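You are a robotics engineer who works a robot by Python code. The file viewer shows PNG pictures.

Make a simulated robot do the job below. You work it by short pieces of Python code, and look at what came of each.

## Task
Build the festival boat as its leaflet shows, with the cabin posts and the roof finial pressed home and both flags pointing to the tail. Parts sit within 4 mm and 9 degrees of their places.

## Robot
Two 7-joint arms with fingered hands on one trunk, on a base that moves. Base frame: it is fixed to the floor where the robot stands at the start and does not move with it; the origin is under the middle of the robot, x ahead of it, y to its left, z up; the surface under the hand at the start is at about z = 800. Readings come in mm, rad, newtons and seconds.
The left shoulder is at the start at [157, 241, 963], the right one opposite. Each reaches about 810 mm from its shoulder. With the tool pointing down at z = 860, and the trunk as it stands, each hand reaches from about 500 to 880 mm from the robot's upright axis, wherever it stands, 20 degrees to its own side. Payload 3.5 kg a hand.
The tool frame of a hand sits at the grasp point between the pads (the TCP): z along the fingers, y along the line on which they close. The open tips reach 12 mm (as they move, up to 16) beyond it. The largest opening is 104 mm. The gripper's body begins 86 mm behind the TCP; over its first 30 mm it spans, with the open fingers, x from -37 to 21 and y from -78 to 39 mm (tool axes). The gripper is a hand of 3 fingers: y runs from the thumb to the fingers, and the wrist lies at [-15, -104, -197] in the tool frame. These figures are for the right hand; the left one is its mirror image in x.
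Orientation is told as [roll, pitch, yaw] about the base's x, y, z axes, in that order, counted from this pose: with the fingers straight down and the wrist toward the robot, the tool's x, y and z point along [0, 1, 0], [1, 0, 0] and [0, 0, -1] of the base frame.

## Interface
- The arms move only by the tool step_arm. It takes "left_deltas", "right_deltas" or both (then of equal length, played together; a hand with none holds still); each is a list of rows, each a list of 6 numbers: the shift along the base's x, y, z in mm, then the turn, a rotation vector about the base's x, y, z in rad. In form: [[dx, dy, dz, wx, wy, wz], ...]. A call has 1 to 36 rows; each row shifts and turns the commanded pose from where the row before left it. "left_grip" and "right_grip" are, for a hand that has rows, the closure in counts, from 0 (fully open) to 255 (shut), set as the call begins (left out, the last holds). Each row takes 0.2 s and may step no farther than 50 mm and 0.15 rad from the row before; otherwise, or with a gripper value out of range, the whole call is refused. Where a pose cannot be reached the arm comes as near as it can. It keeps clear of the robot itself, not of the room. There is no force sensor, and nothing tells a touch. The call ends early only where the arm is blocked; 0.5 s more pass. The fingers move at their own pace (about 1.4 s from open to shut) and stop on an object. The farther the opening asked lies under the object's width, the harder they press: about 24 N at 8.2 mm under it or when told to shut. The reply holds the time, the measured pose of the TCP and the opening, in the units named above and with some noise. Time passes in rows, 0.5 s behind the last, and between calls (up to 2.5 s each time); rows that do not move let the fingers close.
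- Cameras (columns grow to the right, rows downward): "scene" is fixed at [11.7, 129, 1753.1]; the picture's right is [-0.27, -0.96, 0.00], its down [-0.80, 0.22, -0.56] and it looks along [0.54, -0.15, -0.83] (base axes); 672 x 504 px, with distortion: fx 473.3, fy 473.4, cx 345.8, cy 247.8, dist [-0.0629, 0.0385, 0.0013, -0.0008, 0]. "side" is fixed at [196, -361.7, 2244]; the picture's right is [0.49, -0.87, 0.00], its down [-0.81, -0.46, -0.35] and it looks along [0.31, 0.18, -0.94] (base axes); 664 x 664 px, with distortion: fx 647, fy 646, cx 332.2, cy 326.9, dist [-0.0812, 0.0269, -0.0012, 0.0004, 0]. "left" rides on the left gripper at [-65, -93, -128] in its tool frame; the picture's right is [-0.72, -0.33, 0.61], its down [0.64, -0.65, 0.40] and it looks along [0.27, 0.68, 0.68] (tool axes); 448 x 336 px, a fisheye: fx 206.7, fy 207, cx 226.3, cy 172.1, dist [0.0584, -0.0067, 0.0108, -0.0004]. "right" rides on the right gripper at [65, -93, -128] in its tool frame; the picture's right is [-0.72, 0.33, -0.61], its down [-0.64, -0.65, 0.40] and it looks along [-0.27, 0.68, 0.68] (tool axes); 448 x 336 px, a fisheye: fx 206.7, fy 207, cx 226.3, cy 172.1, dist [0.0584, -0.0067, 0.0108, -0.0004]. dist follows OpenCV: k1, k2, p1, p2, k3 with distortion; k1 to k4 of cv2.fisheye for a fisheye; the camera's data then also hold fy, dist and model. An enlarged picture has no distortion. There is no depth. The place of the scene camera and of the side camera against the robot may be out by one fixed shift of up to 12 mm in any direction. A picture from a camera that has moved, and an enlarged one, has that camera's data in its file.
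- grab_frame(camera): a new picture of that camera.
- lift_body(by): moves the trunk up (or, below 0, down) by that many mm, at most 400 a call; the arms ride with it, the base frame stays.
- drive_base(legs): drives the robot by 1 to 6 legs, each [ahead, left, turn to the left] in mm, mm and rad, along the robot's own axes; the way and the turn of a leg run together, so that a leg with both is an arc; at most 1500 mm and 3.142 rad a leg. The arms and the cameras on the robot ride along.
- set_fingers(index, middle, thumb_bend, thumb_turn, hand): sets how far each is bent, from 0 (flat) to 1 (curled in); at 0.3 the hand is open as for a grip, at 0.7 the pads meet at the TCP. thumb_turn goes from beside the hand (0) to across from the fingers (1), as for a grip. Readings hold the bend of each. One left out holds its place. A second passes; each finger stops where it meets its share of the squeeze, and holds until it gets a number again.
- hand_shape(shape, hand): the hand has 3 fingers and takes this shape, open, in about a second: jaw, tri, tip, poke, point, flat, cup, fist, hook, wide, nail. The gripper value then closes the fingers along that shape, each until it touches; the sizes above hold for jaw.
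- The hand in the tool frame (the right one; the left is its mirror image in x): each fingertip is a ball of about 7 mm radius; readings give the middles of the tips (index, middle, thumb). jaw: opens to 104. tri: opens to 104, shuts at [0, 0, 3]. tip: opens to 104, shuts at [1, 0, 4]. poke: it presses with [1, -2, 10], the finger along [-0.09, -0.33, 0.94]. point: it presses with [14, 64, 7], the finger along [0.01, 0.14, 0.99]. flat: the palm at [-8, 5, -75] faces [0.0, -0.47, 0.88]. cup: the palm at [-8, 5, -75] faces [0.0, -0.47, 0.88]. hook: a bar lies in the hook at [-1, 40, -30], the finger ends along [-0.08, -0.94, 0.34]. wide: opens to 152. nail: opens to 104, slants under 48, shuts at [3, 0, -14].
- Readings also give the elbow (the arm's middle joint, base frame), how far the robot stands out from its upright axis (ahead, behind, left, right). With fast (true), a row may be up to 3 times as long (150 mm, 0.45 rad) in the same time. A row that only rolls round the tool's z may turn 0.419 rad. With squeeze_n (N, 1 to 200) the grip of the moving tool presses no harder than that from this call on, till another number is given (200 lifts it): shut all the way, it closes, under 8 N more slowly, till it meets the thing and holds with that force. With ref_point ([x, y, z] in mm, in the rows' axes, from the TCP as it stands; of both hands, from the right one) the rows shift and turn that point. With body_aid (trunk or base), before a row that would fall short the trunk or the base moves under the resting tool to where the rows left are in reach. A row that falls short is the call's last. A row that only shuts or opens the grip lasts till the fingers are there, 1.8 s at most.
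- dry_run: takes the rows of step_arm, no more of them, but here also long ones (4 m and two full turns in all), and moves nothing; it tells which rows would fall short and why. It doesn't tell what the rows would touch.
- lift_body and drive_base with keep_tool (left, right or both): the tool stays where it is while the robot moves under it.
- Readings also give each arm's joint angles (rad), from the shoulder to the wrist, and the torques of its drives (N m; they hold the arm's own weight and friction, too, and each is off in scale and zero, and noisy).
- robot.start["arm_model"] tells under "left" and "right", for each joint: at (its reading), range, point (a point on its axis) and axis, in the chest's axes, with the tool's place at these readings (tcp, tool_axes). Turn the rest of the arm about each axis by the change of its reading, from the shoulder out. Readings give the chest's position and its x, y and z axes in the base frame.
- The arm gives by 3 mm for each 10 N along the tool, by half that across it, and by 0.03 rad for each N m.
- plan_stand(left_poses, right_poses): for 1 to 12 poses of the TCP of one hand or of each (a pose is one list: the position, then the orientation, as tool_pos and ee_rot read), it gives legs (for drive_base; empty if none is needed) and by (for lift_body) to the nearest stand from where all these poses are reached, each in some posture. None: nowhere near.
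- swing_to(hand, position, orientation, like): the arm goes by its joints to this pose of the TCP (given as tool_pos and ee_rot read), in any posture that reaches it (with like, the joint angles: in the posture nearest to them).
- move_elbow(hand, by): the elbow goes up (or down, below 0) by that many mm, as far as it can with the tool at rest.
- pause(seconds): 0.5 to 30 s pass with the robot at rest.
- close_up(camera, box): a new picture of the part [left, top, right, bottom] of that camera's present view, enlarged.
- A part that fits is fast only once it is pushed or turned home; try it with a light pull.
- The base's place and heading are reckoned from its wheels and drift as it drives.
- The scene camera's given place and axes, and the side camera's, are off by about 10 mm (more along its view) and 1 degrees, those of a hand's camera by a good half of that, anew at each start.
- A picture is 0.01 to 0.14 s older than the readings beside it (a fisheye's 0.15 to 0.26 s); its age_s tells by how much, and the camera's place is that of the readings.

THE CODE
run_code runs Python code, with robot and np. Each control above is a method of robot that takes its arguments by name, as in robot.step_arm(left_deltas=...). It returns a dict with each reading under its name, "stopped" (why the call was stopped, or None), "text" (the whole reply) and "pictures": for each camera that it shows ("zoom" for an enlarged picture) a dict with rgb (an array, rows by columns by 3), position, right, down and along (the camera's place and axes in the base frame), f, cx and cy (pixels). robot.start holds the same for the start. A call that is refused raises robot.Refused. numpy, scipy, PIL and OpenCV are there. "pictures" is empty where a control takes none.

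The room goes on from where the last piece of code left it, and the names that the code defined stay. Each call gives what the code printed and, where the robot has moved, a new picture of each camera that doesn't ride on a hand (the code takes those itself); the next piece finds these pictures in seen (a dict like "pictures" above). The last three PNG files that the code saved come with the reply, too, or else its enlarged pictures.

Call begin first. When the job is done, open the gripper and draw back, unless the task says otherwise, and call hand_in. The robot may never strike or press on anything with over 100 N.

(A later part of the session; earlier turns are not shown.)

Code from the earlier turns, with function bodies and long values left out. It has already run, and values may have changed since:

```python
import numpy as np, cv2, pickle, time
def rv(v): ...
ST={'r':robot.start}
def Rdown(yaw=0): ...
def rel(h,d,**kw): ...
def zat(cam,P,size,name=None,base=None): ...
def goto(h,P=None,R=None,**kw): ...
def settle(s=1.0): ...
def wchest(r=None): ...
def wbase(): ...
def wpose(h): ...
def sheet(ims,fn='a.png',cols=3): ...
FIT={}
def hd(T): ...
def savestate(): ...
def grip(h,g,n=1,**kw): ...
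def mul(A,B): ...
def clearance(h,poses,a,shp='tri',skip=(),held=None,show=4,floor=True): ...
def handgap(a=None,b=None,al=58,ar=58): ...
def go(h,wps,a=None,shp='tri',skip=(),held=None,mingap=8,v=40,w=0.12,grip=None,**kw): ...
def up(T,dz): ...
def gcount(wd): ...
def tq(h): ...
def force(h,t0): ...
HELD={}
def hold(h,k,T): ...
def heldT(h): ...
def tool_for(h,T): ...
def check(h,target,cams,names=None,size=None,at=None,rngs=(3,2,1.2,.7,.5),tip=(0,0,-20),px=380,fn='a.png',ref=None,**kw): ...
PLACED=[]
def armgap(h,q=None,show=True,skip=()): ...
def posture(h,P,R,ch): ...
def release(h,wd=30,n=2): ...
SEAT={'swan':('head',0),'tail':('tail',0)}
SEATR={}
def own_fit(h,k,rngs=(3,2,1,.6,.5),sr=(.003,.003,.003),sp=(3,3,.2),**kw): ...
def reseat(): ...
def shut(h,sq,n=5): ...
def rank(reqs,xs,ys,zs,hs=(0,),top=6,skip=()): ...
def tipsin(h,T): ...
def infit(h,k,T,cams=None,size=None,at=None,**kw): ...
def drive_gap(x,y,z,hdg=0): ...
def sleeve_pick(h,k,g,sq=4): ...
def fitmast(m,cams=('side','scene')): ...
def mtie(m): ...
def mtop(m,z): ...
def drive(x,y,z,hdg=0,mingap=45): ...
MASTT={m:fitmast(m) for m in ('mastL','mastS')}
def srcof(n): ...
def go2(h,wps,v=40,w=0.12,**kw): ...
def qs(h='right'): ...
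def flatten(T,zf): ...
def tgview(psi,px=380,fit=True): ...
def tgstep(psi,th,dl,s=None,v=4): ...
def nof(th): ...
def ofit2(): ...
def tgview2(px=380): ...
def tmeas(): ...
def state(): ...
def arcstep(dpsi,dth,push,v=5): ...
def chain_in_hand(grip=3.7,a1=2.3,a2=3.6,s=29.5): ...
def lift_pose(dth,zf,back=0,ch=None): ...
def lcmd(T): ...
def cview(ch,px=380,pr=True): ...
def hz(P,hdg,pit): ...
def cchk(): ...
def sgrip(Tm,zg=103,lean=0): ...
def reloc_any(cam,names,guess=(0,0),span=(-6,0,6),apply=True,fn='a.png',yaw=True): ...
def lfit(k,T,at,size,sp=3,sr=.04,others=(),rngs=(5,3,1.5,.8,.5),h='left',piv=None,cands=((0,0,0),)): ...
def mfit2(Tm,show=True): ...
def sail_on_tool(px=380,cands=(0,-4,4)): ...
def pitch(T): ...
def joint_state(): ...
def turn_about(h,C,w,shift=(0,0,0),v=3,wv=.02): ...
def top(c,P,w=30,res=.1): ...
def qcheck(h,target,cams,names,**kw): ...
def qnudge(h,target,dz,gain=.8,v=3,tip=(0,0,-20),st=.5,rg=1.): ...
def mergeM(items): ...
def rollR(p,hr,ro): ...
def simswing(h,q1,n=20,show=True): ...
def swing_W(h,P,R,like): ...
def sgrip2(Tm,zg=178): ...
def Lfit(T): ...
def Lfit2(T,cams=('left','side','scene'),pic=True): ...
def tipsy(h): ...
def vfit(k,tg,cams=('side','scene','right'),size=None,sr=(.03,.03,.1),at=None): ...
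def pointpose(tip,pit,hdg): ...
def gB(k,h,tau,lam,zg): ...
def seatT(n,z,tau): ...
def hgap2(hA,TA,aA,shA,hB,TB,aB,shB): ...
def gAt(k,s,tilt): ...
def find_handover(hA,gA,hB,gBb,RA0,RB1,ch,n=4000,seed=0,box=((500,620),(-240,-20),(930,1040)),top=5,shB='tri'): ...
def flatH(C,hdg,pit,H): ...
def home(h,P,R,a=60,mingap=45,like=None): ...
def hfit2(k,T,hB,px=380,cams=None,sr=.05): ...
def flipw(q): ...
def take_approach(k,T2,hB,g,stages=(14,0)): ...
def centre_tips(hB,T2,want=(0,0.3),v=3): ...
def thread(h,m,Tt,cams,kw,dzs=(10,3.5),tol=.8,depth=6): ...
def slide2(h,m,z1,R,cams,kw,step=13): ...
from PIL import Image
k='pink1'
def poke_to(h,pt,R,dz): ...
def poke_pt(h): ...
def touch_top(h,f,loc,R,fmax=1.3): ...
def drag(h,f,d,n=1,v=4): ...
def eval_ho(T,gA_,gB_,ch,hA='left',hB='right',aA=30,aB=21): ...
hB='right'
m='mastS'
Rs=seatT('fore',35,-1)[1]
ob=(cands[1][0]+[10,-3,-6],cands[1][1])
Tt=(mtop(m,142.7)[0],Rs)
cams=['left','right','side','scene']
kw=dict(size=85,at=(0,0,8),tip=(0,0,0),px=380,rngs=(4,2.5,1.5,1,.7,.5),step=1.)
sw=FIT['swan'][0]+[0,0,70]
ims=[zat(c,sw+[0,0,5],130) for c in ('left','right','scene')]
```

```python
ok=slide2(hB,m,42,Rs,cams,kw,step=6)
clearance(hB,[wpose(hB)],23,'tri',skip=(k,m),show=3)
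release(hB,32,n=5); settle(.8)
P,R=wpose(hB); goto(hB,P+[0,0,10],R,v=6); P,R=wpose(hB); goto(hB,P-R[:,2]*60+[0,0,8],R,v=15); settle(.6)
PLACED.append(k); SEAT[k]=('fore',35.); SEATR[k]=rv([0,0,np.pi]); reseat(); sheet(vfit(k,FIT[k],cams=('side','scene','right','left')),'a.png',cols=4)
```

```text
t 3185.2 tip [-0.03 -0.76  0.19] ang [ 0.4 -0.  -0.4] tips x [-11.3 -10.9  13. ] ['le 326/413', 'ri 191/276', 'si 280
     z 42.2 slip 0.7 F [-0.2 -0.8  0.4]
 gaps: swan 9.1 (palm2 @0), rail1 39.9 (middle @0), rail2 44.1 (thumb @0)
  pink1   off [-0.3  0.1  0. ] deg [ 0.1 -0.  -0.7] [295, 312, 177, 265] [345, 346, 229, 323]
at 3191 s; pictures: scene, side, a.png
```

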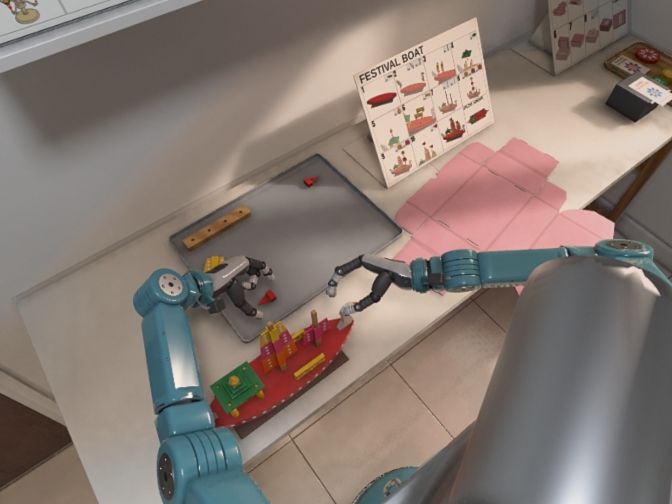

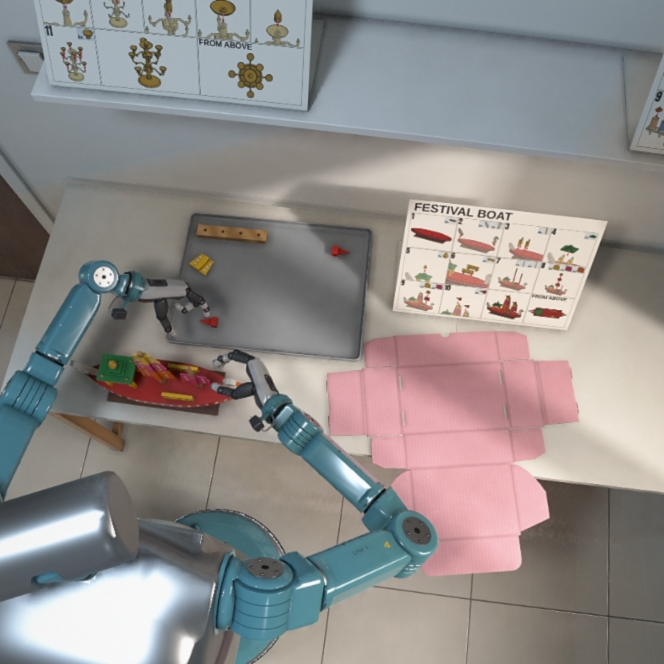

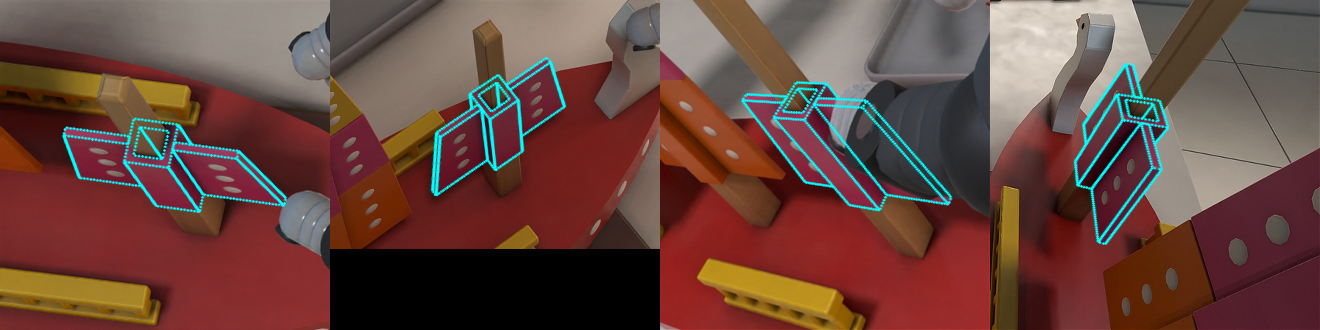

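```python
savestate(); k='y1'
P,R=wpose('right'); go('right',[(P+[0,-60,45],R),(P+[20,-170,110],R)],mingap=15,v=35); settle(.5); qs('right'); QR_park=np.array(ST['r']['right_joint angles'])
h='left'; go(h,[([590,-10,955],Rdown(-25))],shp='tip',mingap=30,v=30); grip(h,gcount(57),n=3); settle(.5); qs(h); armgap(h)
gAl=gAt(k,1,-15); A=mul(FIT[k],gAl); o=rank([('left',*A),('left',*up(A,60))],(20,48),(100,140,200),(1200,1222),hs=(-.5,-.3),top=4)
print(drive_gap(46,140,1222,0))
```

```text
gaps: swan 31.5 (middle @0), pink1 37.8 (middle @0), mastS 45.2 (index @0)
 q [ 2.12  1.36 -2.39  1.98  0.28  0.32  2.4 ] elb [  80. -596. 1235.] tcp [ 408.4 -295.6 1074.4] chest [ -24.  -78. 1221.] [-316.0, 438.0] [650.0, 240.0, 353.0, 601.0]
 gaps: y2 52.9 (cam @1), mastL 54.0 (cam @1), rail1 61.2 (thumb @0)
 q [ 1.2   0.18 -0.84  1.1   0.71 -1.21  0.2 ] elb [ 269.  209. 1097.] tcp [590.1  -7.5 953.5] chest [ -24.  -78. 1221.] [-316.0, 438.0] [708.0, 240.0, 349.0, 601.0]
 arm left mastL 71, y2 74, pink2 102
  stand (48, 200, 1222, -0.5) margin 0.55 armgap 143 tail
  stand (48, 200, 1200, -0.5) margin 0.7 armgap 141 tail
  stand (48, 140, 1222, -0.5) margin 0.78 armgap 142 tail
  stand (48, 140, 1200, -0.3) margin 0.53 armgap 123 tail
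 drive gaps [(71, 'mastL'), (121, 'mastS')]
70.60430492070759
at 3197 s; pictures: scene, side
```

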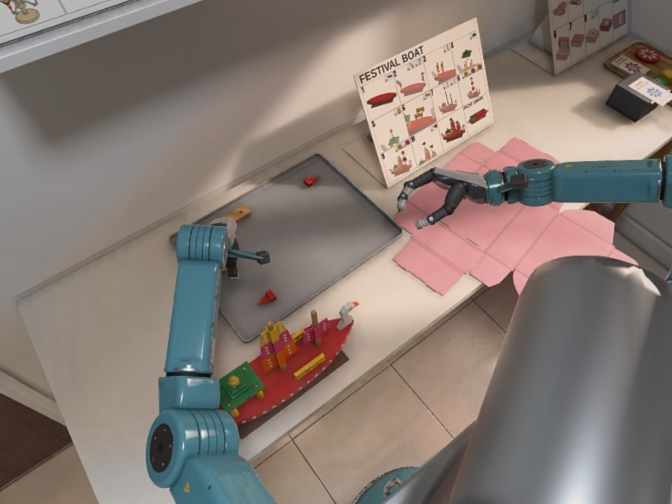

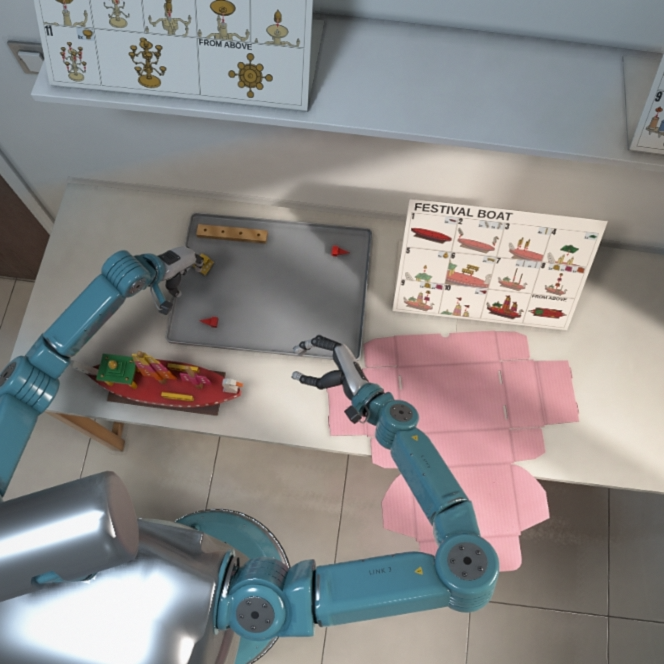

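```python
drive(46,140,1222,0); drive(*wbase()[:2],1222,-27); qs(h); armgap(h)
go(h,[([670,30,930],Rdown(-30))],shp='tip',mingap=25); settle(.8); qs(h); armgap(h)
reloc_any(h,['y1','flag1','flag2'],(0,0),span=(-8,0,8))
```

```text
drive gaps [(71, 'mastL'), (121, 'mastS')]
 base [ 47.78 143.8    0.02] chest z 1222.0
 drive gaps [(124, 'y1'), (122, 'mastS')]
 base [ 52.19 141.66  -0.48] chest z 1221.0
 q [ 1.2   0.18 -0.84  1.1   0.71 -1.21  0.2 ] elb [ 474.  247. 1096.] tcp [664.3 -98.3 953.3] chest [  85.  123. 1221.] [-316.0, 438.0] [708.0, 240.0, 349.0, 601.0]
 arm left mastL 143, y2 144, finial 150
 gaps: floor 114.6 (index @6)
 q [ 0.95  0.48 -0.75  1.59  0.51 -1.39  0.63] elb [ 470.  352. 1053.] tcp [670.4  30.  930.4] chest [  85.  123. 1221.] [-316.0, 438.0] [657.0, 240.0, 441.0, 601.0]
 arm left tail 148, roof 171, finial 176
   y1 [-1.2 -0.4  0. ] q 0.85 n 187
   flag1 [-1.8 -1.2 -0. ] q 0.63 n 75
   flag2 [-3.6 -4.2 -0. ] q 0.90 n 116
 yaw 0.51 deg, shift [2.3 2. ] res [1.6 0.5 1.4]
at 3205 s; pictures: scene, side, a.png
```

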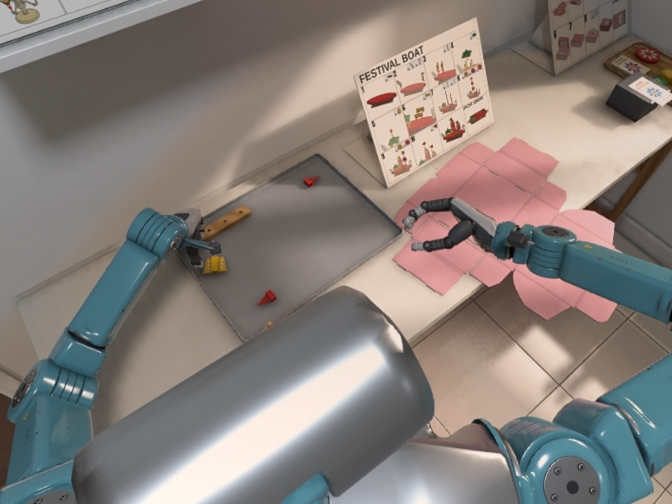

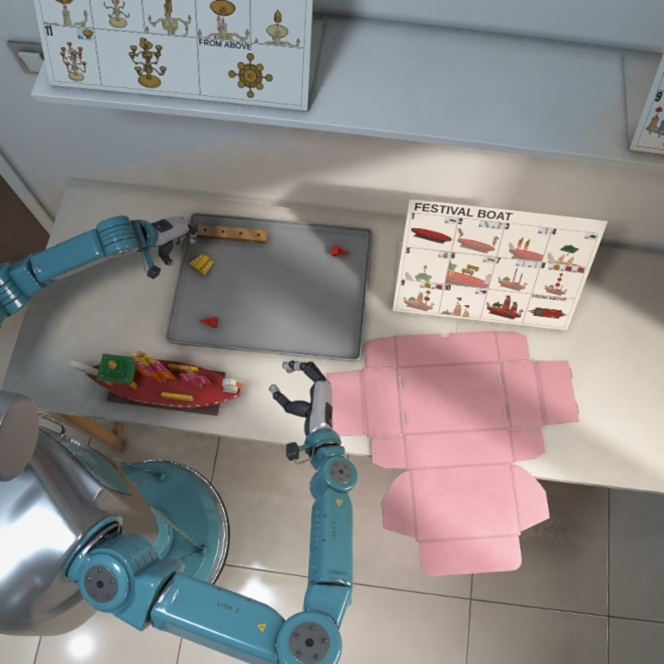

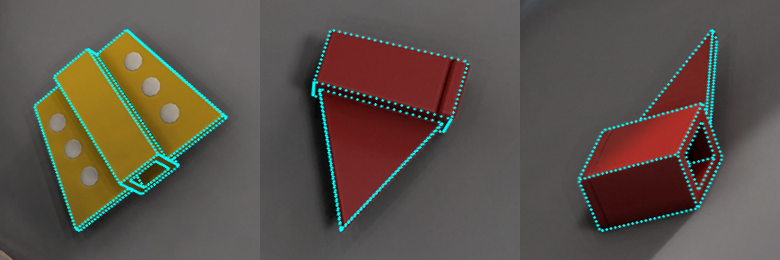

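```python
for tilt in (-15,-20):
    g_=gAt(k,1,tilt)
    print(tilt,[ (zg,lam,hgap2('left',g_,24.5,'tip','right',gB(k,'right',-1,lam,zg),21,'tri')) for zg,lam in ((22,20),(22,10),(20,10),(25,10),(22,0))])
FIT[k]=flatten(own_fit(h,k,sr=(.003,.003,.05)),804.5)
A=mul(FIT[k],gAl); go(h,[up(A,45)],shp='tip',mingap=15,skip=(k,)); settle(.7); qs(h); armgap(h)
FIT[k]=flatten(own_fit(h,k,sr=(.003,.003,.05)),804.5); print(FIT[k][0],hd(FIT[k]),ST['r']['left_gripper_width'])
if clearance(h,[mul(FIT[k],gAl)],37,'tip',skip=(k,),floor=False)>8: T=sleeve_pick(h,k,gAl,sq=4)
```

```text
-15 [(22, 20, (6.0, 'middle', 'thumb')), (22, 10, (6.1, 'middle', 'thumb')), (20, 10, (6.3, 'middle', 'thumb')), (25, 10, (6.0, 'middle', 'thumb')), (22, 0, (6.1, 'middle', 'thumb'))]
-20 [(22, 20, (7.6, 'middle', 'thumb')), (22, 10, (7.6, 'middle', 'thumb')), (20, 10, (7.9, 'middle', 'thumb')), (25, 10, (7.6, 'middle', 'thumb')), (22, 0, (7.7, 'middle', 'thumb'))]
 gaps: rim 43.8 (thumb @4), floor 45.2 (index @4), rack 50.2 (index @4)
 q [ 0.88  0.42 -0.66  1.26  0.67 -1.03  0.51] elb [ 451.  343. 1032.] tcp [700.9  13.6 861.5] chest [  86.  119. 1221.] [-316.0, 438.0] [693.0, 240.0, 423.0, 601.0]
 arm left tail 121, roof 147, post2 155
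[682.49  22.05 811.4 ] -27.522127459940336 58.1
 gaps: rim 16.8 (thumb @0), rack 25.7 (index @0), flag1 inf (index @0)
  centre [-0.27 -0.01  0.04] tool axes [-0.14 -0.23 -0.  ]
  centre [ 0.77 -0.04 -4.51] tool axes [1.47 0.73 4.27]
  centre [-0.09  0.6  -1.39] tool axes [ 0.83 -0.35  1.22]
  centre [ 0.74 -0.12 -0.32] tool axes [0.3  0.72 0.25]
 F [-0.13  0.55  0.46] [array([ 1.38,  0.69, 54.58]), array([  3.08,  -0.14, -15.62])]
 closed [[-0.7, 22.5, 4.2], [8.9, -2.9, -55.2], [-0.2, -26.9, 3.0]] 32.2 [-0.    0.52  0.39]
 part moved [-1.26  0.25 -0.1 ]
 lifted [[-0.7, 22.5, 4.2], [8.9, -2.9, -55.2], [1.1, -26.7, 3.7]]
 P [680.81  21.27 821.17] x [-0.   -0.02  1.  ] tips in part [ 0.14  0.71 43.58] [-0.18 -1.6  -5.6 ] ['141/170'] 32.7
 P [680.58  21.27 821.33] x [-0.   -0.02  1.  ] tips in part [-0.01  0.64 43.75] [-0.38 -1.66 -5.43] ['140/169'] 32.7
at 3219 s; pictures: scene, side, a.png
```

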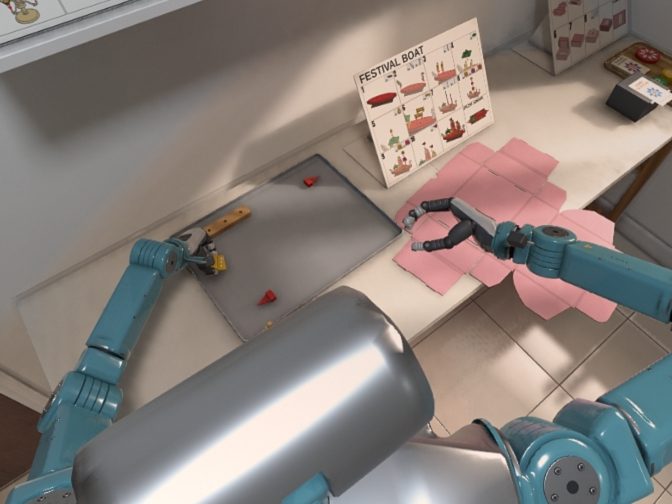

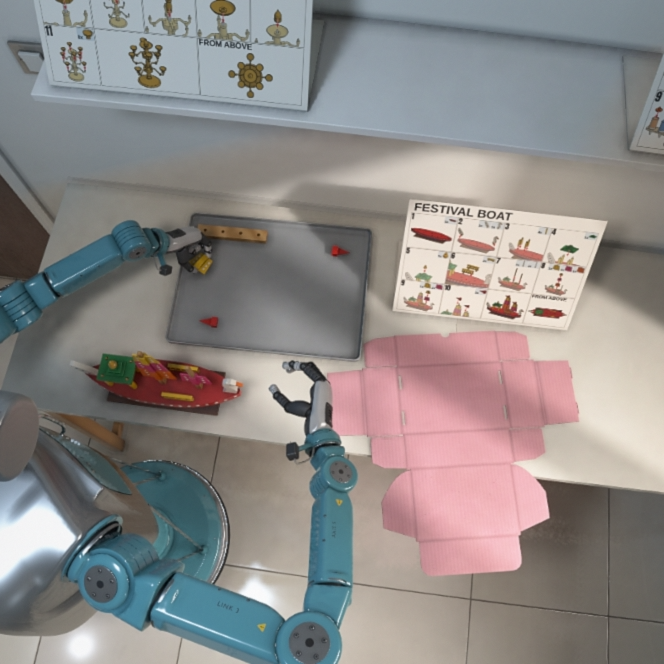

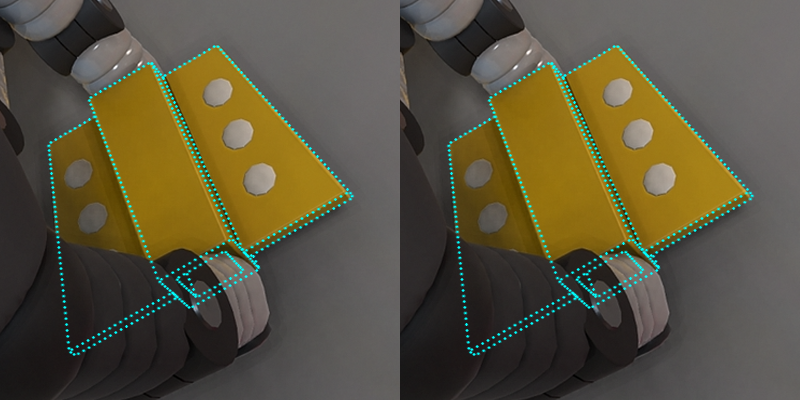

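```python
rel(h,[0,0,30],v=12)
Tn=flatH((645,-115,950),-58,8,40); go(h,[tool_for(h,Tn)],a=25,shp='tip',held=HELD[h],mingap=15,v=25,w=.08); settle(.5); qs(h); armgap(h)
b=wbase(); drive(b[0],b[1],1222,0,mingap=40); qs(h)
drive(-60,-68,1222,0,mingap=40); qs(h); qs('right')
T,im=infit(h,k,heldT(h)); hold(h,k,T); FIT[k]=T
reloc_any(h,['flag1','flag2','swan','pink1'],(0,0),span=(-8,0,8)); FIT[k]=heldT(h); print(wbase())
```

```text
gaps: rim 39.7 (part @0), floor 40.4 (index @0), rack 52.7 (index @0)
 q [ 1.11  0.22 -0.71  1.09  1.02 -1.04 -0.02] elb [ 467.  264. 1074.] tcp [ 646.3 -116.3  954.3] chest [  86.  119. 1221.] [-316.0, 438.0] [697.0, 240.0, 362.0, 601.0]
 arm left tail 134, roof 144, finial 145
 drive gaps [(124, 'rim'), (123, 'mastS')]
 base [ 52.34 140.06   0.02] chest z 1221.0
 q [ 1.11  0.22 -0.71  1.09  1.02 -1.04 -0.02] elb [ 369.  449. 1072.] tcp [696.6 191.5 954.6] chest [  92.  139. 1221.] [-316.0, 438.0] [697.0, 240.0, 362.0, 601.0]
 drive gaps [(76, 'mastL'), (122, 'mastS')]
 base [-61.63 -72.96   0.02] chest z 1221.0
 q [ 1.11  0.22 -0.71  1.09  1.02 -1.04 -0.02] elb [ 255.  242. 1072.] tcp [584.2 -14.2 954.6] chest [ -21.  -72. 1221.] [-316.0, 438.0] [697.0, 240.0, 362.0, 601.0]
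 q [ 2.12  1.36 -2.38  1.98  0.28  0.32  2.39] elb [  95. -585. 1233.] tcp [ 417.4 -279.3 1074.1] chest [ -21.  -72. 1221.] [-316.0, 438.0] [697.0, 240.0, 362.0, 601.0]
 P [565.06  -4.53 949.56] x [-0.09  0.08  0.99] tips in part [-0.81  0.28 44.48] [-2.1  -1.4  -4.71] ['158/169'] 32.7
   flag1 [ 0.2  3.3 -0. ] q 0.72 n 108
   flag2 [ 3.5  5.2 -0. ] q 0.85 n 112
 yaw -0.61 deg, shift [-1.9 -4.3] res [0.4 0.4]
[-62.59 -69.84   0.01]
at 3229 s; pictures: scene, side, a.png
```

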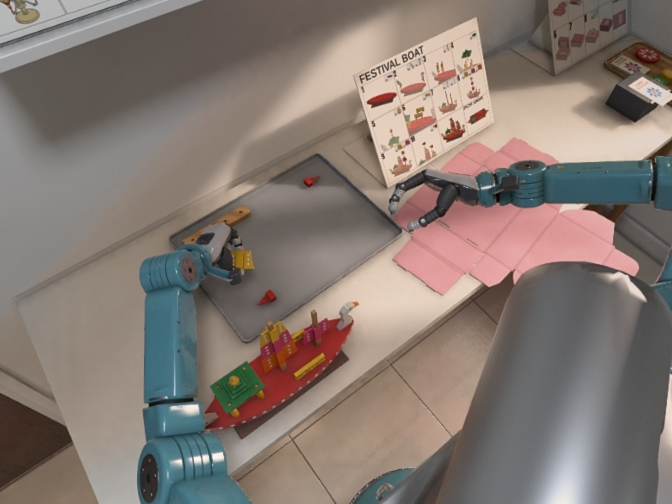

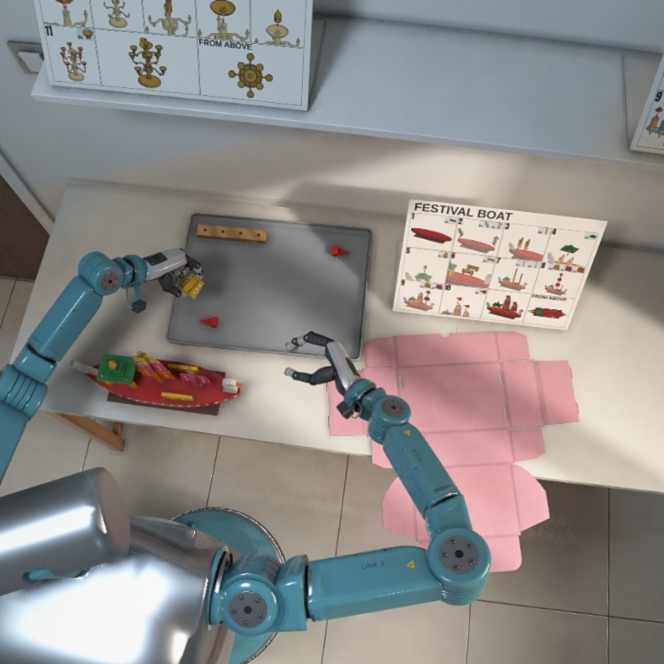

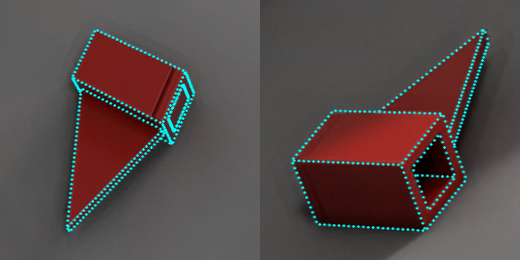

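```python
gBb=gB(k,'right',-1,18,21); TH=flatH((567,-50,952),-35,8,40); ch=wchest()
for z in (170,143,85):
    X=mul(seatT('fore',z,-1),gBb); p=posture('right',*X,ch); print(z,p[0].round(2),round(p[1],2),end=' '); clearance('right',[X],14,'tri',skip=(k,'mastS'),show=3)
go('left',[tool_for('left',TH)],a=25,shp='tip',held=HELD['left'],mingap=20,v=20,w=.08); settle(.6); qs('left'); armgap('left')
T,im=infit('left',k,heldT('left')); hold('left',k,T); FIT[k]=T
grip('right',gcount(28),n=2)
B=mul(T,gBb); Pp=B[0]-B[1][:,2]*110; p=posture('right',Pp,B[1],wchest()); q=p[0] if p[0][5]<0 else flipw(p[0]); print(q.round(2))
ps,mp,lo,hi=simswing('right',q,n=20); print(lo,hi); g1=clearance('right',ps,22,'tri'); g2=min(handgap(None,p_,30,22) for p_ in ps); print(g2)
if min(g1,g2[0])>55:
    swing_W('right',Pp,B[1],q); settle(.5); qs('right')
    go2('right',[(B[0]-B[1][:,2]*45,B[1])],v=20); settle(.7); qs('right')
    T2,ims=hfit2(k,heldT('left'),'right'); sheet(ims,'a.png',cols=4)
```

```text
170 [ 0.49  0.59 -0.63  2.18  0.78 -0.71  1.38] 0.33  gaps: y2 57.2 (index @0), pink2 64.0 (middle @0), mastL 69.9 (index @0)
143 [ 0.43  0.58 -0.64  2.13  0.79 -0.64  1.3 ] 0.38  gaps: y2 52.1 (index @0), pink2 53.9 (thumb @0), pink1 64.0 (middle @0)
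85 [ 0.35  0.56 -0.66  2.    0.87 -0.49  1.1 ] 0.51  gaps: pink1 7.9 (middle @0), swan 31.1 (palm2 @0), pink2 44.0 (index @0)
 gaps: mastL 61.9 (cam @2), y2 64.1 (cam @2), pink2 88.0 (cam @2)
 q [ 1.09  0.18 -0.74  1.15  0.99 -1.04 -0.01] elb [ 255.  227. 1070.] tcp [569.2 -50.1 955. ] chest [ -21.  -69. 1221.] [-316.0, 438.0] [680.0, 240.0, 352.0, 601.0]
 arm left y2 69, mastL 71, pink2 91
 P [550.92 -38.99 949.58] x [-0.11  0.08  0.99] tips in part [-0.78  0.33 44.46] [-2.11 -1.39 -4.73] ['156/169'] 32.7
[ 1.12  0.72 -1.18  1.44  1.73 -0.77  2.21]
[ 413.71 -283.28  957.34] [ 572.49 -159.5  1078.15]
 gaps: y1 81.6 (index @20), floor 97.7 (middle @20), swan inf (index @0), mastS inf (index @0)
(np.float64(83.7), 'index', 'index')
 q [ 1.1   0.72 -1.16  1.45  1.71 -0.78  2.22] elb [ 213. -473. 1096.] tcp [ 534.7 -159.2  957.2] chest [ -21.  -69. 1221.] [-316.0, 438.0] [680.0, 240.0, 352.0, 494.0]
 q [ 1.15  0.54 -1.19  1.32  1.63 -0.76  2.29] elb [ 242. -422. 1086.] tcp [554.7 -97.2 955.2] chest [ -21.  -69. 1221.] [-316.0, 438.0] [680.0, 240.0, 352.0, 448.0]
  moved [ 1.5  0.1 -0.6] [ 0.2 -0.5 -0.1] [171, 197, 267, 204] [216, 252, 354, 273] [0.  1.2 0.8 0.7] tips [[-21.1, 39.6, 44.5], [-19.1, 45.4, 27.2], [22.6, 43.2, 36.1]]
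at 3236 s; pictures: scene, side, a.png
```

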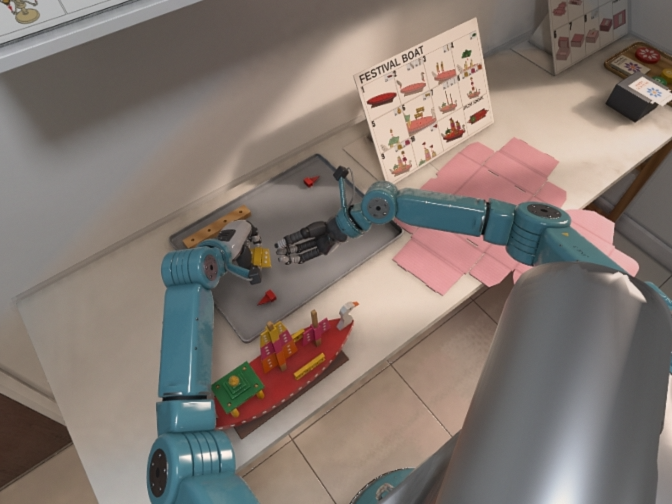

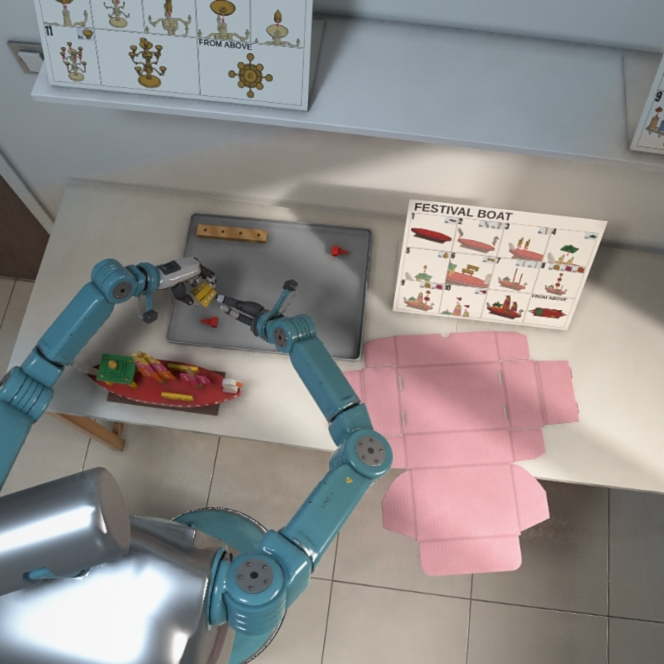

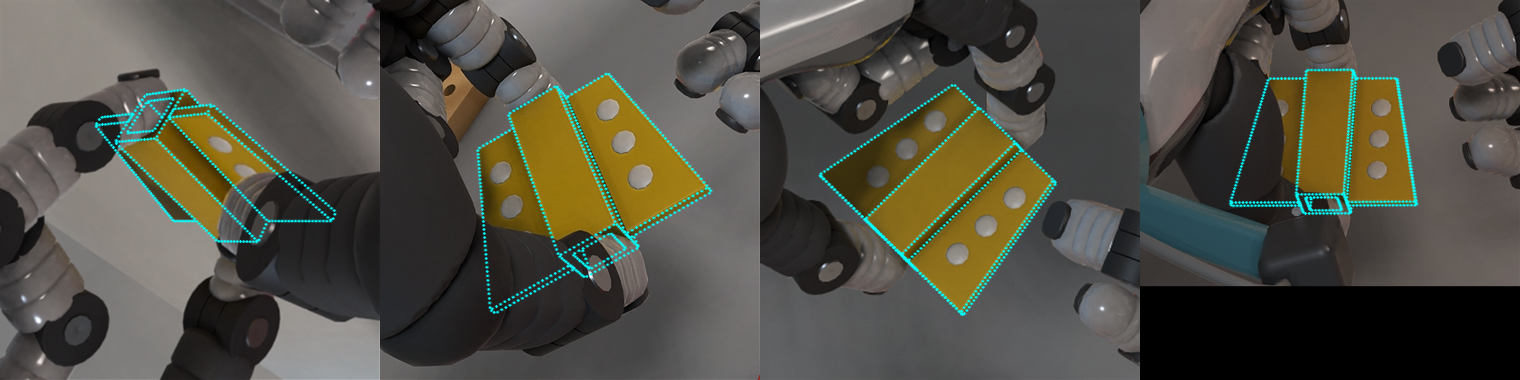

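```python
hB='right'; gBb=gB(k,'right',-1,18,22)
T2,ims=take_approach(k,T2,hB,gBb)
print(hgap2('left',wpose('left'),24.3,'tip','right',wpose('right'),21,'tri'), ST['r']['left_gripper_width'])
tp=np.array(tipsin(hB,T2)); assert abs(tp[:,1].mean())<3 and abs(tp[2,2]-22)<3 and ST['r']['left_gripper_width']>31
centre_tips(hB,T2,want=(0,.8)); grip(hB,gcount(20),n=3); settle(.5); T2,ims=hfit2(k,T2,hB)
centre_tips(hB,T2,want=(0,.6)); tB=tq(hB); tA=tq('left'); shut(hB,4); print(ST['r']['right_gripper_width'],ST['r']['right_fingertips'],force(hB,tB),force('left',tA))
T2,ims=hfit2(k,T2,hB); sheet(ims,'a.png',cols=4)
```

```text
moved [-0.5  0.2 -0.3] [0.  0.1 0. ] [165, 169, 206, 147] [203, 203, 277, 210] [0.  1.1 0.7 0.5] tips [[-24.0, 10.8, 34.3], [-22.2, 16.6, 17.1], [19.7, 14.5, 25.6]]
  moved [ 0.8 -0.6 -0.8] [-0.1 -0.4 -0.1] [133, 142, 188, 122] [200, 175, 208, 182] [0.  1.7 1.4 0.8] tips [[-22.7, -3.2, 30.3], [-20.7, 2.5, 13.1], [21.0, 0.3, 21.9]]
(6.4, 'middle', 'thumb') 32.7
  mid [-0.3 -0.  21.8]
  moved [ 0.   0.1 -0. ] [ 0.   0.1 -0. ] [126, 131, 180, 120] [180, 167, 247, 182] [0.  1.9 1.4 0.7] tips [[-17.6, -3.4, 29.8], [-17.4, 3.7, 12.8], [17.3, 2.2, 21.1]]
  mid [-0.1  1.2 21.2]
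10.3 [[7.8, 12.0, 3.9], [-8.9, 10.9, 3.7], [-0.1, -14.6, 3.5]] [-0.07 -0.47  0.17] [-0.39  0.15  0.17]
  moved [-0.3  0.1  0.4] [0.6 0.1 0.2] [115, 130, 184, 128] [160, 167, 251, 179] [0.  1.9 1.3 0.7] tips [[-12.7, -2.3, 29.1], [-11.7, 3.1, 13.3], [13.9, 0.3, 21.6]]
at 3243 s; pictures: scene, side, a.png
```

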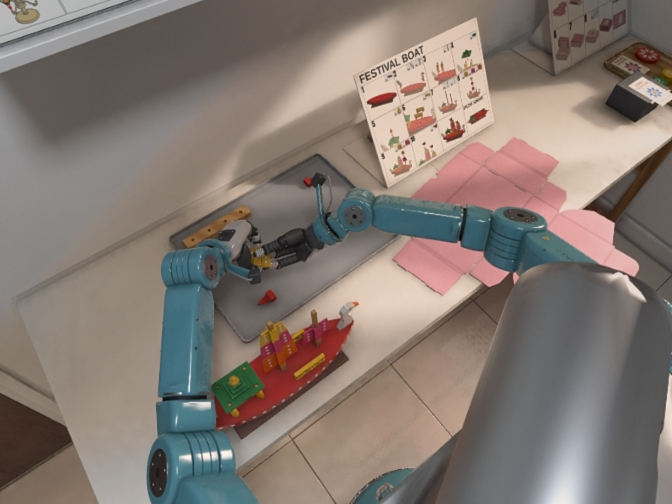

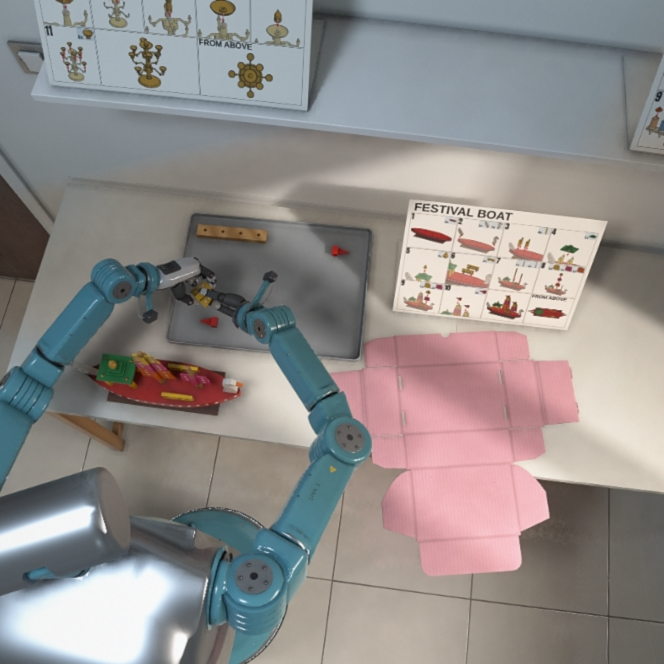

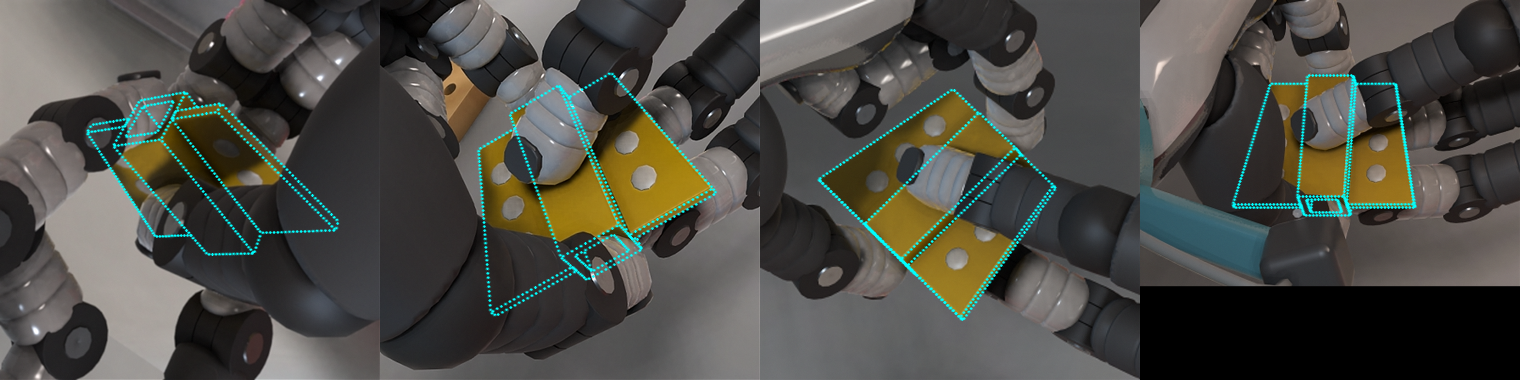

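```python
grip(hB,255,n=3,squeeze_n=9); settle(.6); print(ST['r']['right_gripper_width'],ST['r']['right_fingertips'])
release('left',58,n=6); settle(.6); T2,ims=hfit2(k,T2,hB); hold(hB,k,T2); FIT[k]=T2
P,R=wpose('left'); goto('left',P-R[:,2]*20,R,v=6); goto('left',P-R[:,2]*60,R,v=15); settle(.6); armgap('left')
T2,ims=hfit2(k,heldT(hB),hB); hold(hB,k,T2); FIT[k]=T2; sheet(ims,'a.png',cols=4)
P,R=wpose(hB); Tu=(np.array([525,-170,995.]),Rs)
go(hB,[(P-R[:,2]*60,R),tool_for(hB,Tu)],a=14,held=HELD[hB],mingap=20,v=25,w=.08); settle(.6); qs(hB); armgap(hB); FIT[k]=heldT(hB)
MASTT[m]=fitmast(m)
```

```text
9.8 [[9.5, 11.5, 4.0], [-7.6, 11.0, 4.1], [-0.3, -13.3, 2.6]]
  moved [ 0.4 -0.1 -0. ] [ 1.1 -0.5 -0.3] [208, 227, 239, 201] [275, 275, 346, 281] [0.  1.9 1.6 1.1] tips [[-12.1, -2.8, 30.3], [-11.6, 2.5, 14.1], [12.8, 0.9, 21.2]]
 arm left y2 110, mastL 110, pink2 134
  moved [ 0.1 -0.2  0.9] [-0.4  1.7  0.3] [208, 264, 236, 278] [272, 294, 350, 333] [0.  1.2 1.4 1.5] tips [[-12.3, -3.0, 30.3], [-12.3, 2.2, 14.0], [13.3, 0.2, 21.5]]
 gaps: floor 94.8 (middle @0), swan inf (index @0), rail1 inf (index @0)
 hands (np.float64(36.4), 'index', 'thumb')
 q [ 0.85  0.75 -0.82  1.55  1.85 -0.48  0.47] elb [ 176. -482. 1059.] tcp [ 525.9 -173.1 1019.3] chest [ -21.  -69. 1221.] [-316.0, 438.0] [680.0, 240.0, 367.0, 508.0]
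 arm right floor 207, swan 220, rim 220
  mastS foot [ 0.   -0.24  0.24] top [-0.12  0.04  0.24] ang [-0.11 -0.05 -1.12] [131, 160] [187, 198]
at 3256 s; pictures: scene, side, a.png
```

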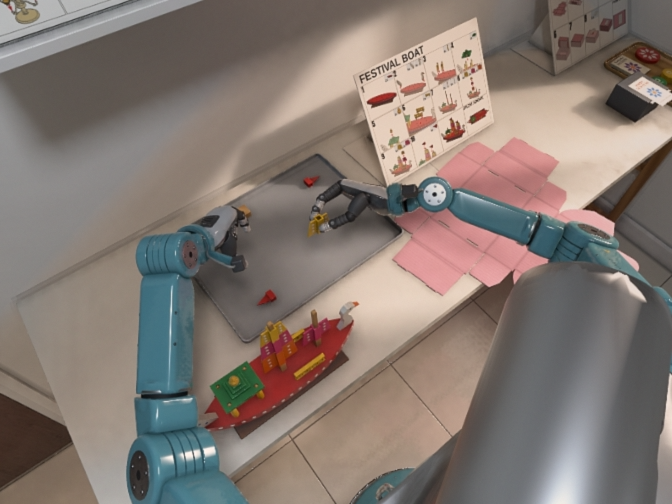

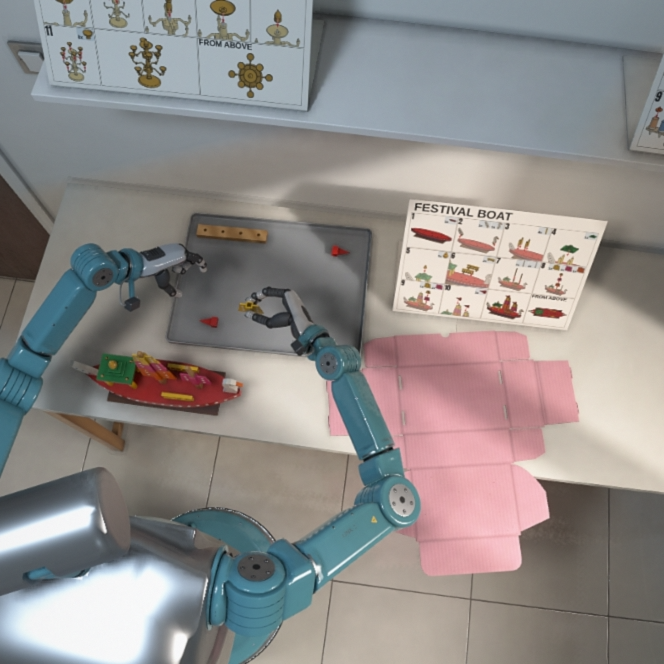

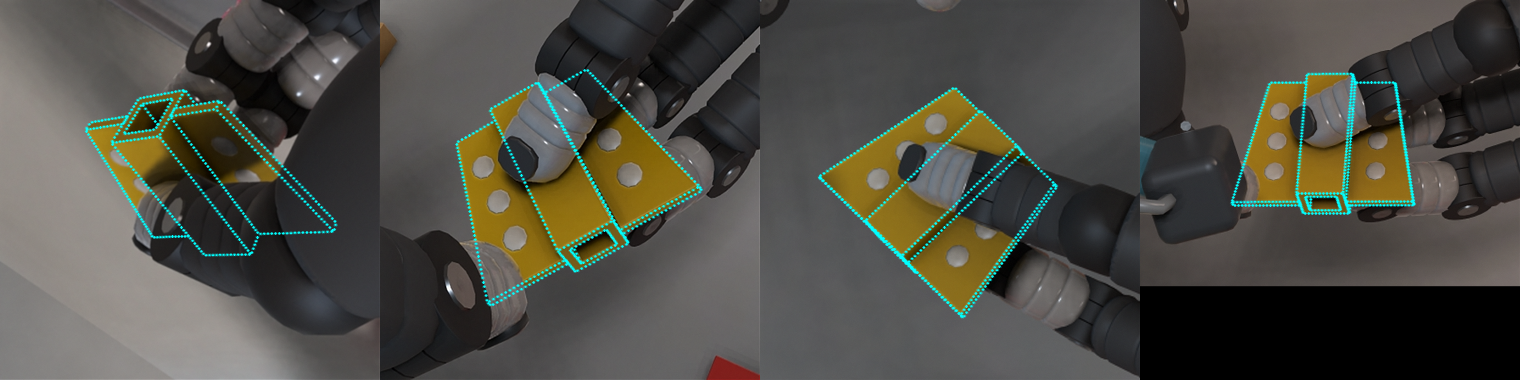

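```python
go('left',[ob],shp='tip',mingap=35,v=25); settle(.6); qs('left'); armgap('left')
Tt=(mtop(m,142.7)[0],Rs); print(Tt[0])
go(hB,[tool_for(hB,(np.array([450,-120,1030.]),Rs)),tool_for(hB,up(Tt,25))],a=14,held=HELD[hB],mingap=15,v=25,w=.08); settle(.8); qs(hB); armgap(hB)
kw=dict(size=75,at=(0,0,8),tip=(0,0,0),px=380,rngs=(4,2.5,1.5,1,.7,.5),step=1.)
e,ang=check(hB,Tt,cams,mtie(m),**kw)
```

```text
gaps: y2 54.3 (cam @5), mastL 55.1 (cam @4), rail1 63.6 (thumb @5)
 q [ 1.06  0.18 -0.62  0.88  1.39 -1.29 -0.42] elb [ 252.  227. 1061.] tcp [508.3 -22.8 912.4] chest [ -21.  -69. 1221.] [-316.0, 438.0] [646.0, 240.0, 350.0, 508.0]
 arm left finial 79, y2 91, roof 93
[386.63 -63.33 993.01]
 gaps: mastS 25.3 (part @8), y2 33.4 (part @8), pink2 37.5 (part @8)
 q [ 0.59  0.71 -0.8   2.18  0.64 -0.56  1.58] elb [ 133. -473. 1015.] tcp [ 386.4  -68.2 1037.3] chest [ -21.  -69. 1221.] [-316.0, 438.0] [646.0, 240.0, 350.0, 496.0]
 arm right swan 178, mastS 194, pink1 206
 tie left 198/547 [ 0.25  1.47 -0.48]
 tie right 67/361 [-0.44  0.66 -0.  ]
 fit inl ['le 209/240', 'ri 210/272', 'si 282/420', 'sc 332/411'] sd [0.09 0.09 0.13] [0.09 0.08 0.09] shift [0.1  0.99 0.08 0.03]
 in hand shifted [0.15 1.39 0.07] [ 1.23 -0.6   0.38] 
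 TIP-target [-1.19  0.1  22.23] ang [ 0.99 -0.73  0.38]
at 3261 s; pictures: scene, side, a.png
```

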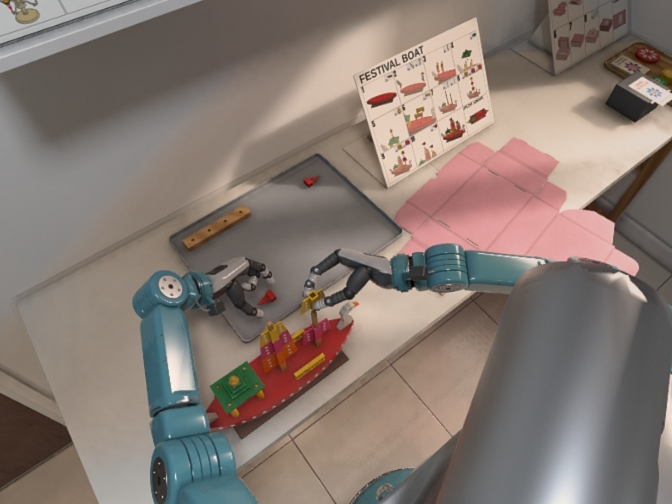

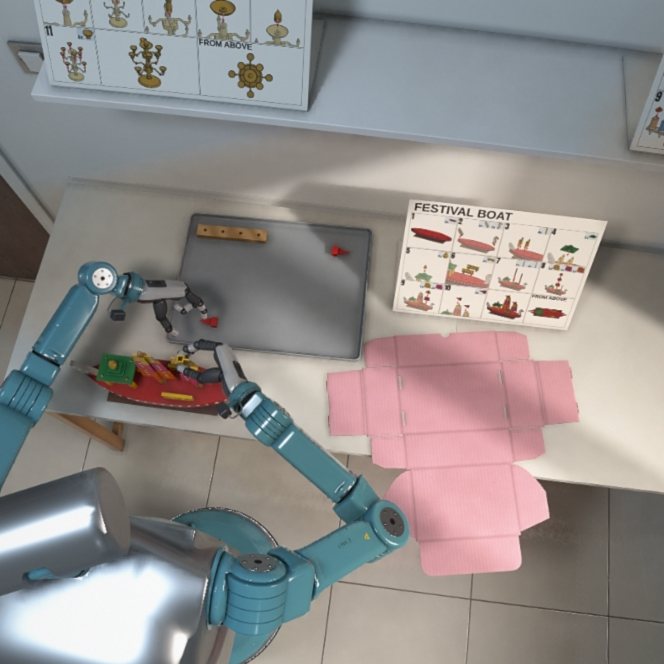

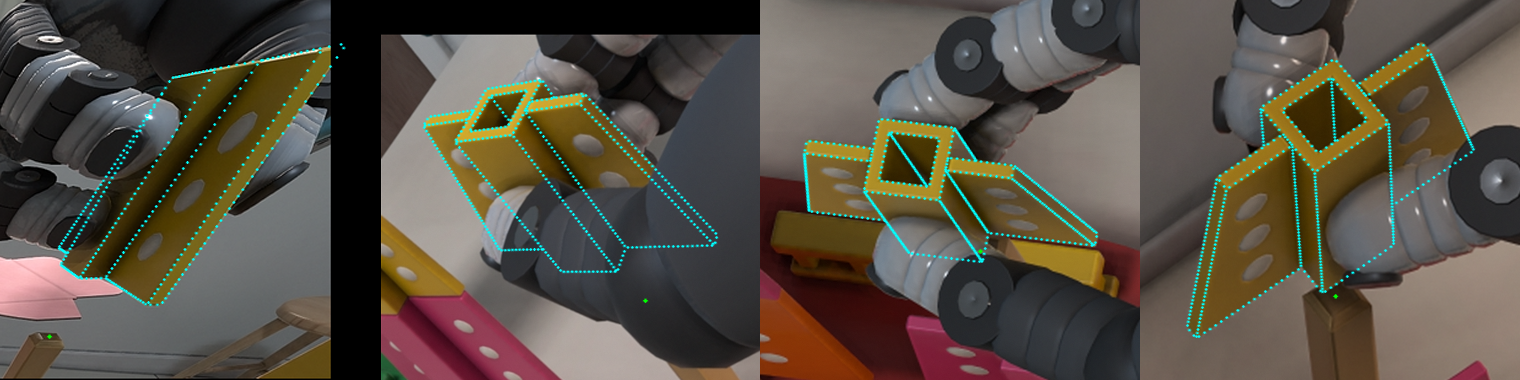

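```python
e=thread(hB,m,Tt,cams,kw)
if e is not None and e[2]<-4 and np.linalg.norm(e[:2])<1.5: ok=slide2(hB,m,87,Rs,cams,kw); qs(hB)
```

```text
t 3262.2 tip [-0.3   1.03 12.33] ang [ 0.2 -0.1 -0.2] tips x [-13.2 -13.1  10.4] ['le 256/358', 'ri 223/272', 'si 296
  t 3263.1 tip [-0.9   0.95  7.85] ang [ 0.2 -0.2 -0.2] tips x [-13.5 -13.3  10.2] ['le 253/361', 'ri 218/272', 'si 298
  t 3263.7 tip [ 0.43 -0.02  4.77] ang [ 0.2 -0.2 -0.2] tips x [-13.  -12.8  10.7] ['le 264/359', 'ri 222/272', 'si 303
 F [ 0.2  0.3 -0.1]
 F [-0.5 -1.4  0.4]
  t 3265.6 tip [ 1.16 -0.16 -6.65] ang [ 0.1 -0.1 -0.2] tips x [-12.6 -12.5  11. ] ['le 293/358', 'ri 214/272', 'si 316
  t 3266.7 tip [ 0.08 -0.31 -0.1 ] ang [-0.  -0.1 -0.3] tips x [-12.7 -12.6  11. ] ['le 289/356', 'ri 217/271', 'si 287
     z 122.9 slip 0.1 F [-0.8 -1.4  0.2]
  t 3268.0 tip [ 0.02 -1.11 -1.06] ang [ 0.2 -0.  -0.3] tips x [-13.2 -13.1  10.4] ['le 291/373', 'ri 212/272', 'si 281
     z 108.9 slip -0.1 F [ 1.4  0.8 -0.2]
  t 3269.1 tip [ 0.13 -0.52  0.54] ang [ 0.  -0.1 -0.2] tips x [-12.7 -12.6  10.9] ['le 243/326', 'ri 159/226', 'si 248
     z 96.4 slip 0.7 F [ 0.1 -1.1  0. ]
  t 3270.0 tip [-0.78  0.56  0.8 ] ang [-0.1 -0.1 -0.2] tips x [-13.2 -13.1  10.4] ['le 233/331', 'ri 171/228', 'si 232
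     z 87.8 slip 0.2 F [ 2.6  1.8 -0.6]
 q [ 0.49  0.68 -0.88  2.02  0.57 -0.37  1.51] elb [ 112. -466.  997.] tcp [387.9 -66.9 958.8] chest [ -21.  -69. 1221.] [-316.0, 438.0] [646.0, 240.0, 350.0, 488.0]
at 3270 s; pictures: scene, side, a.png
```

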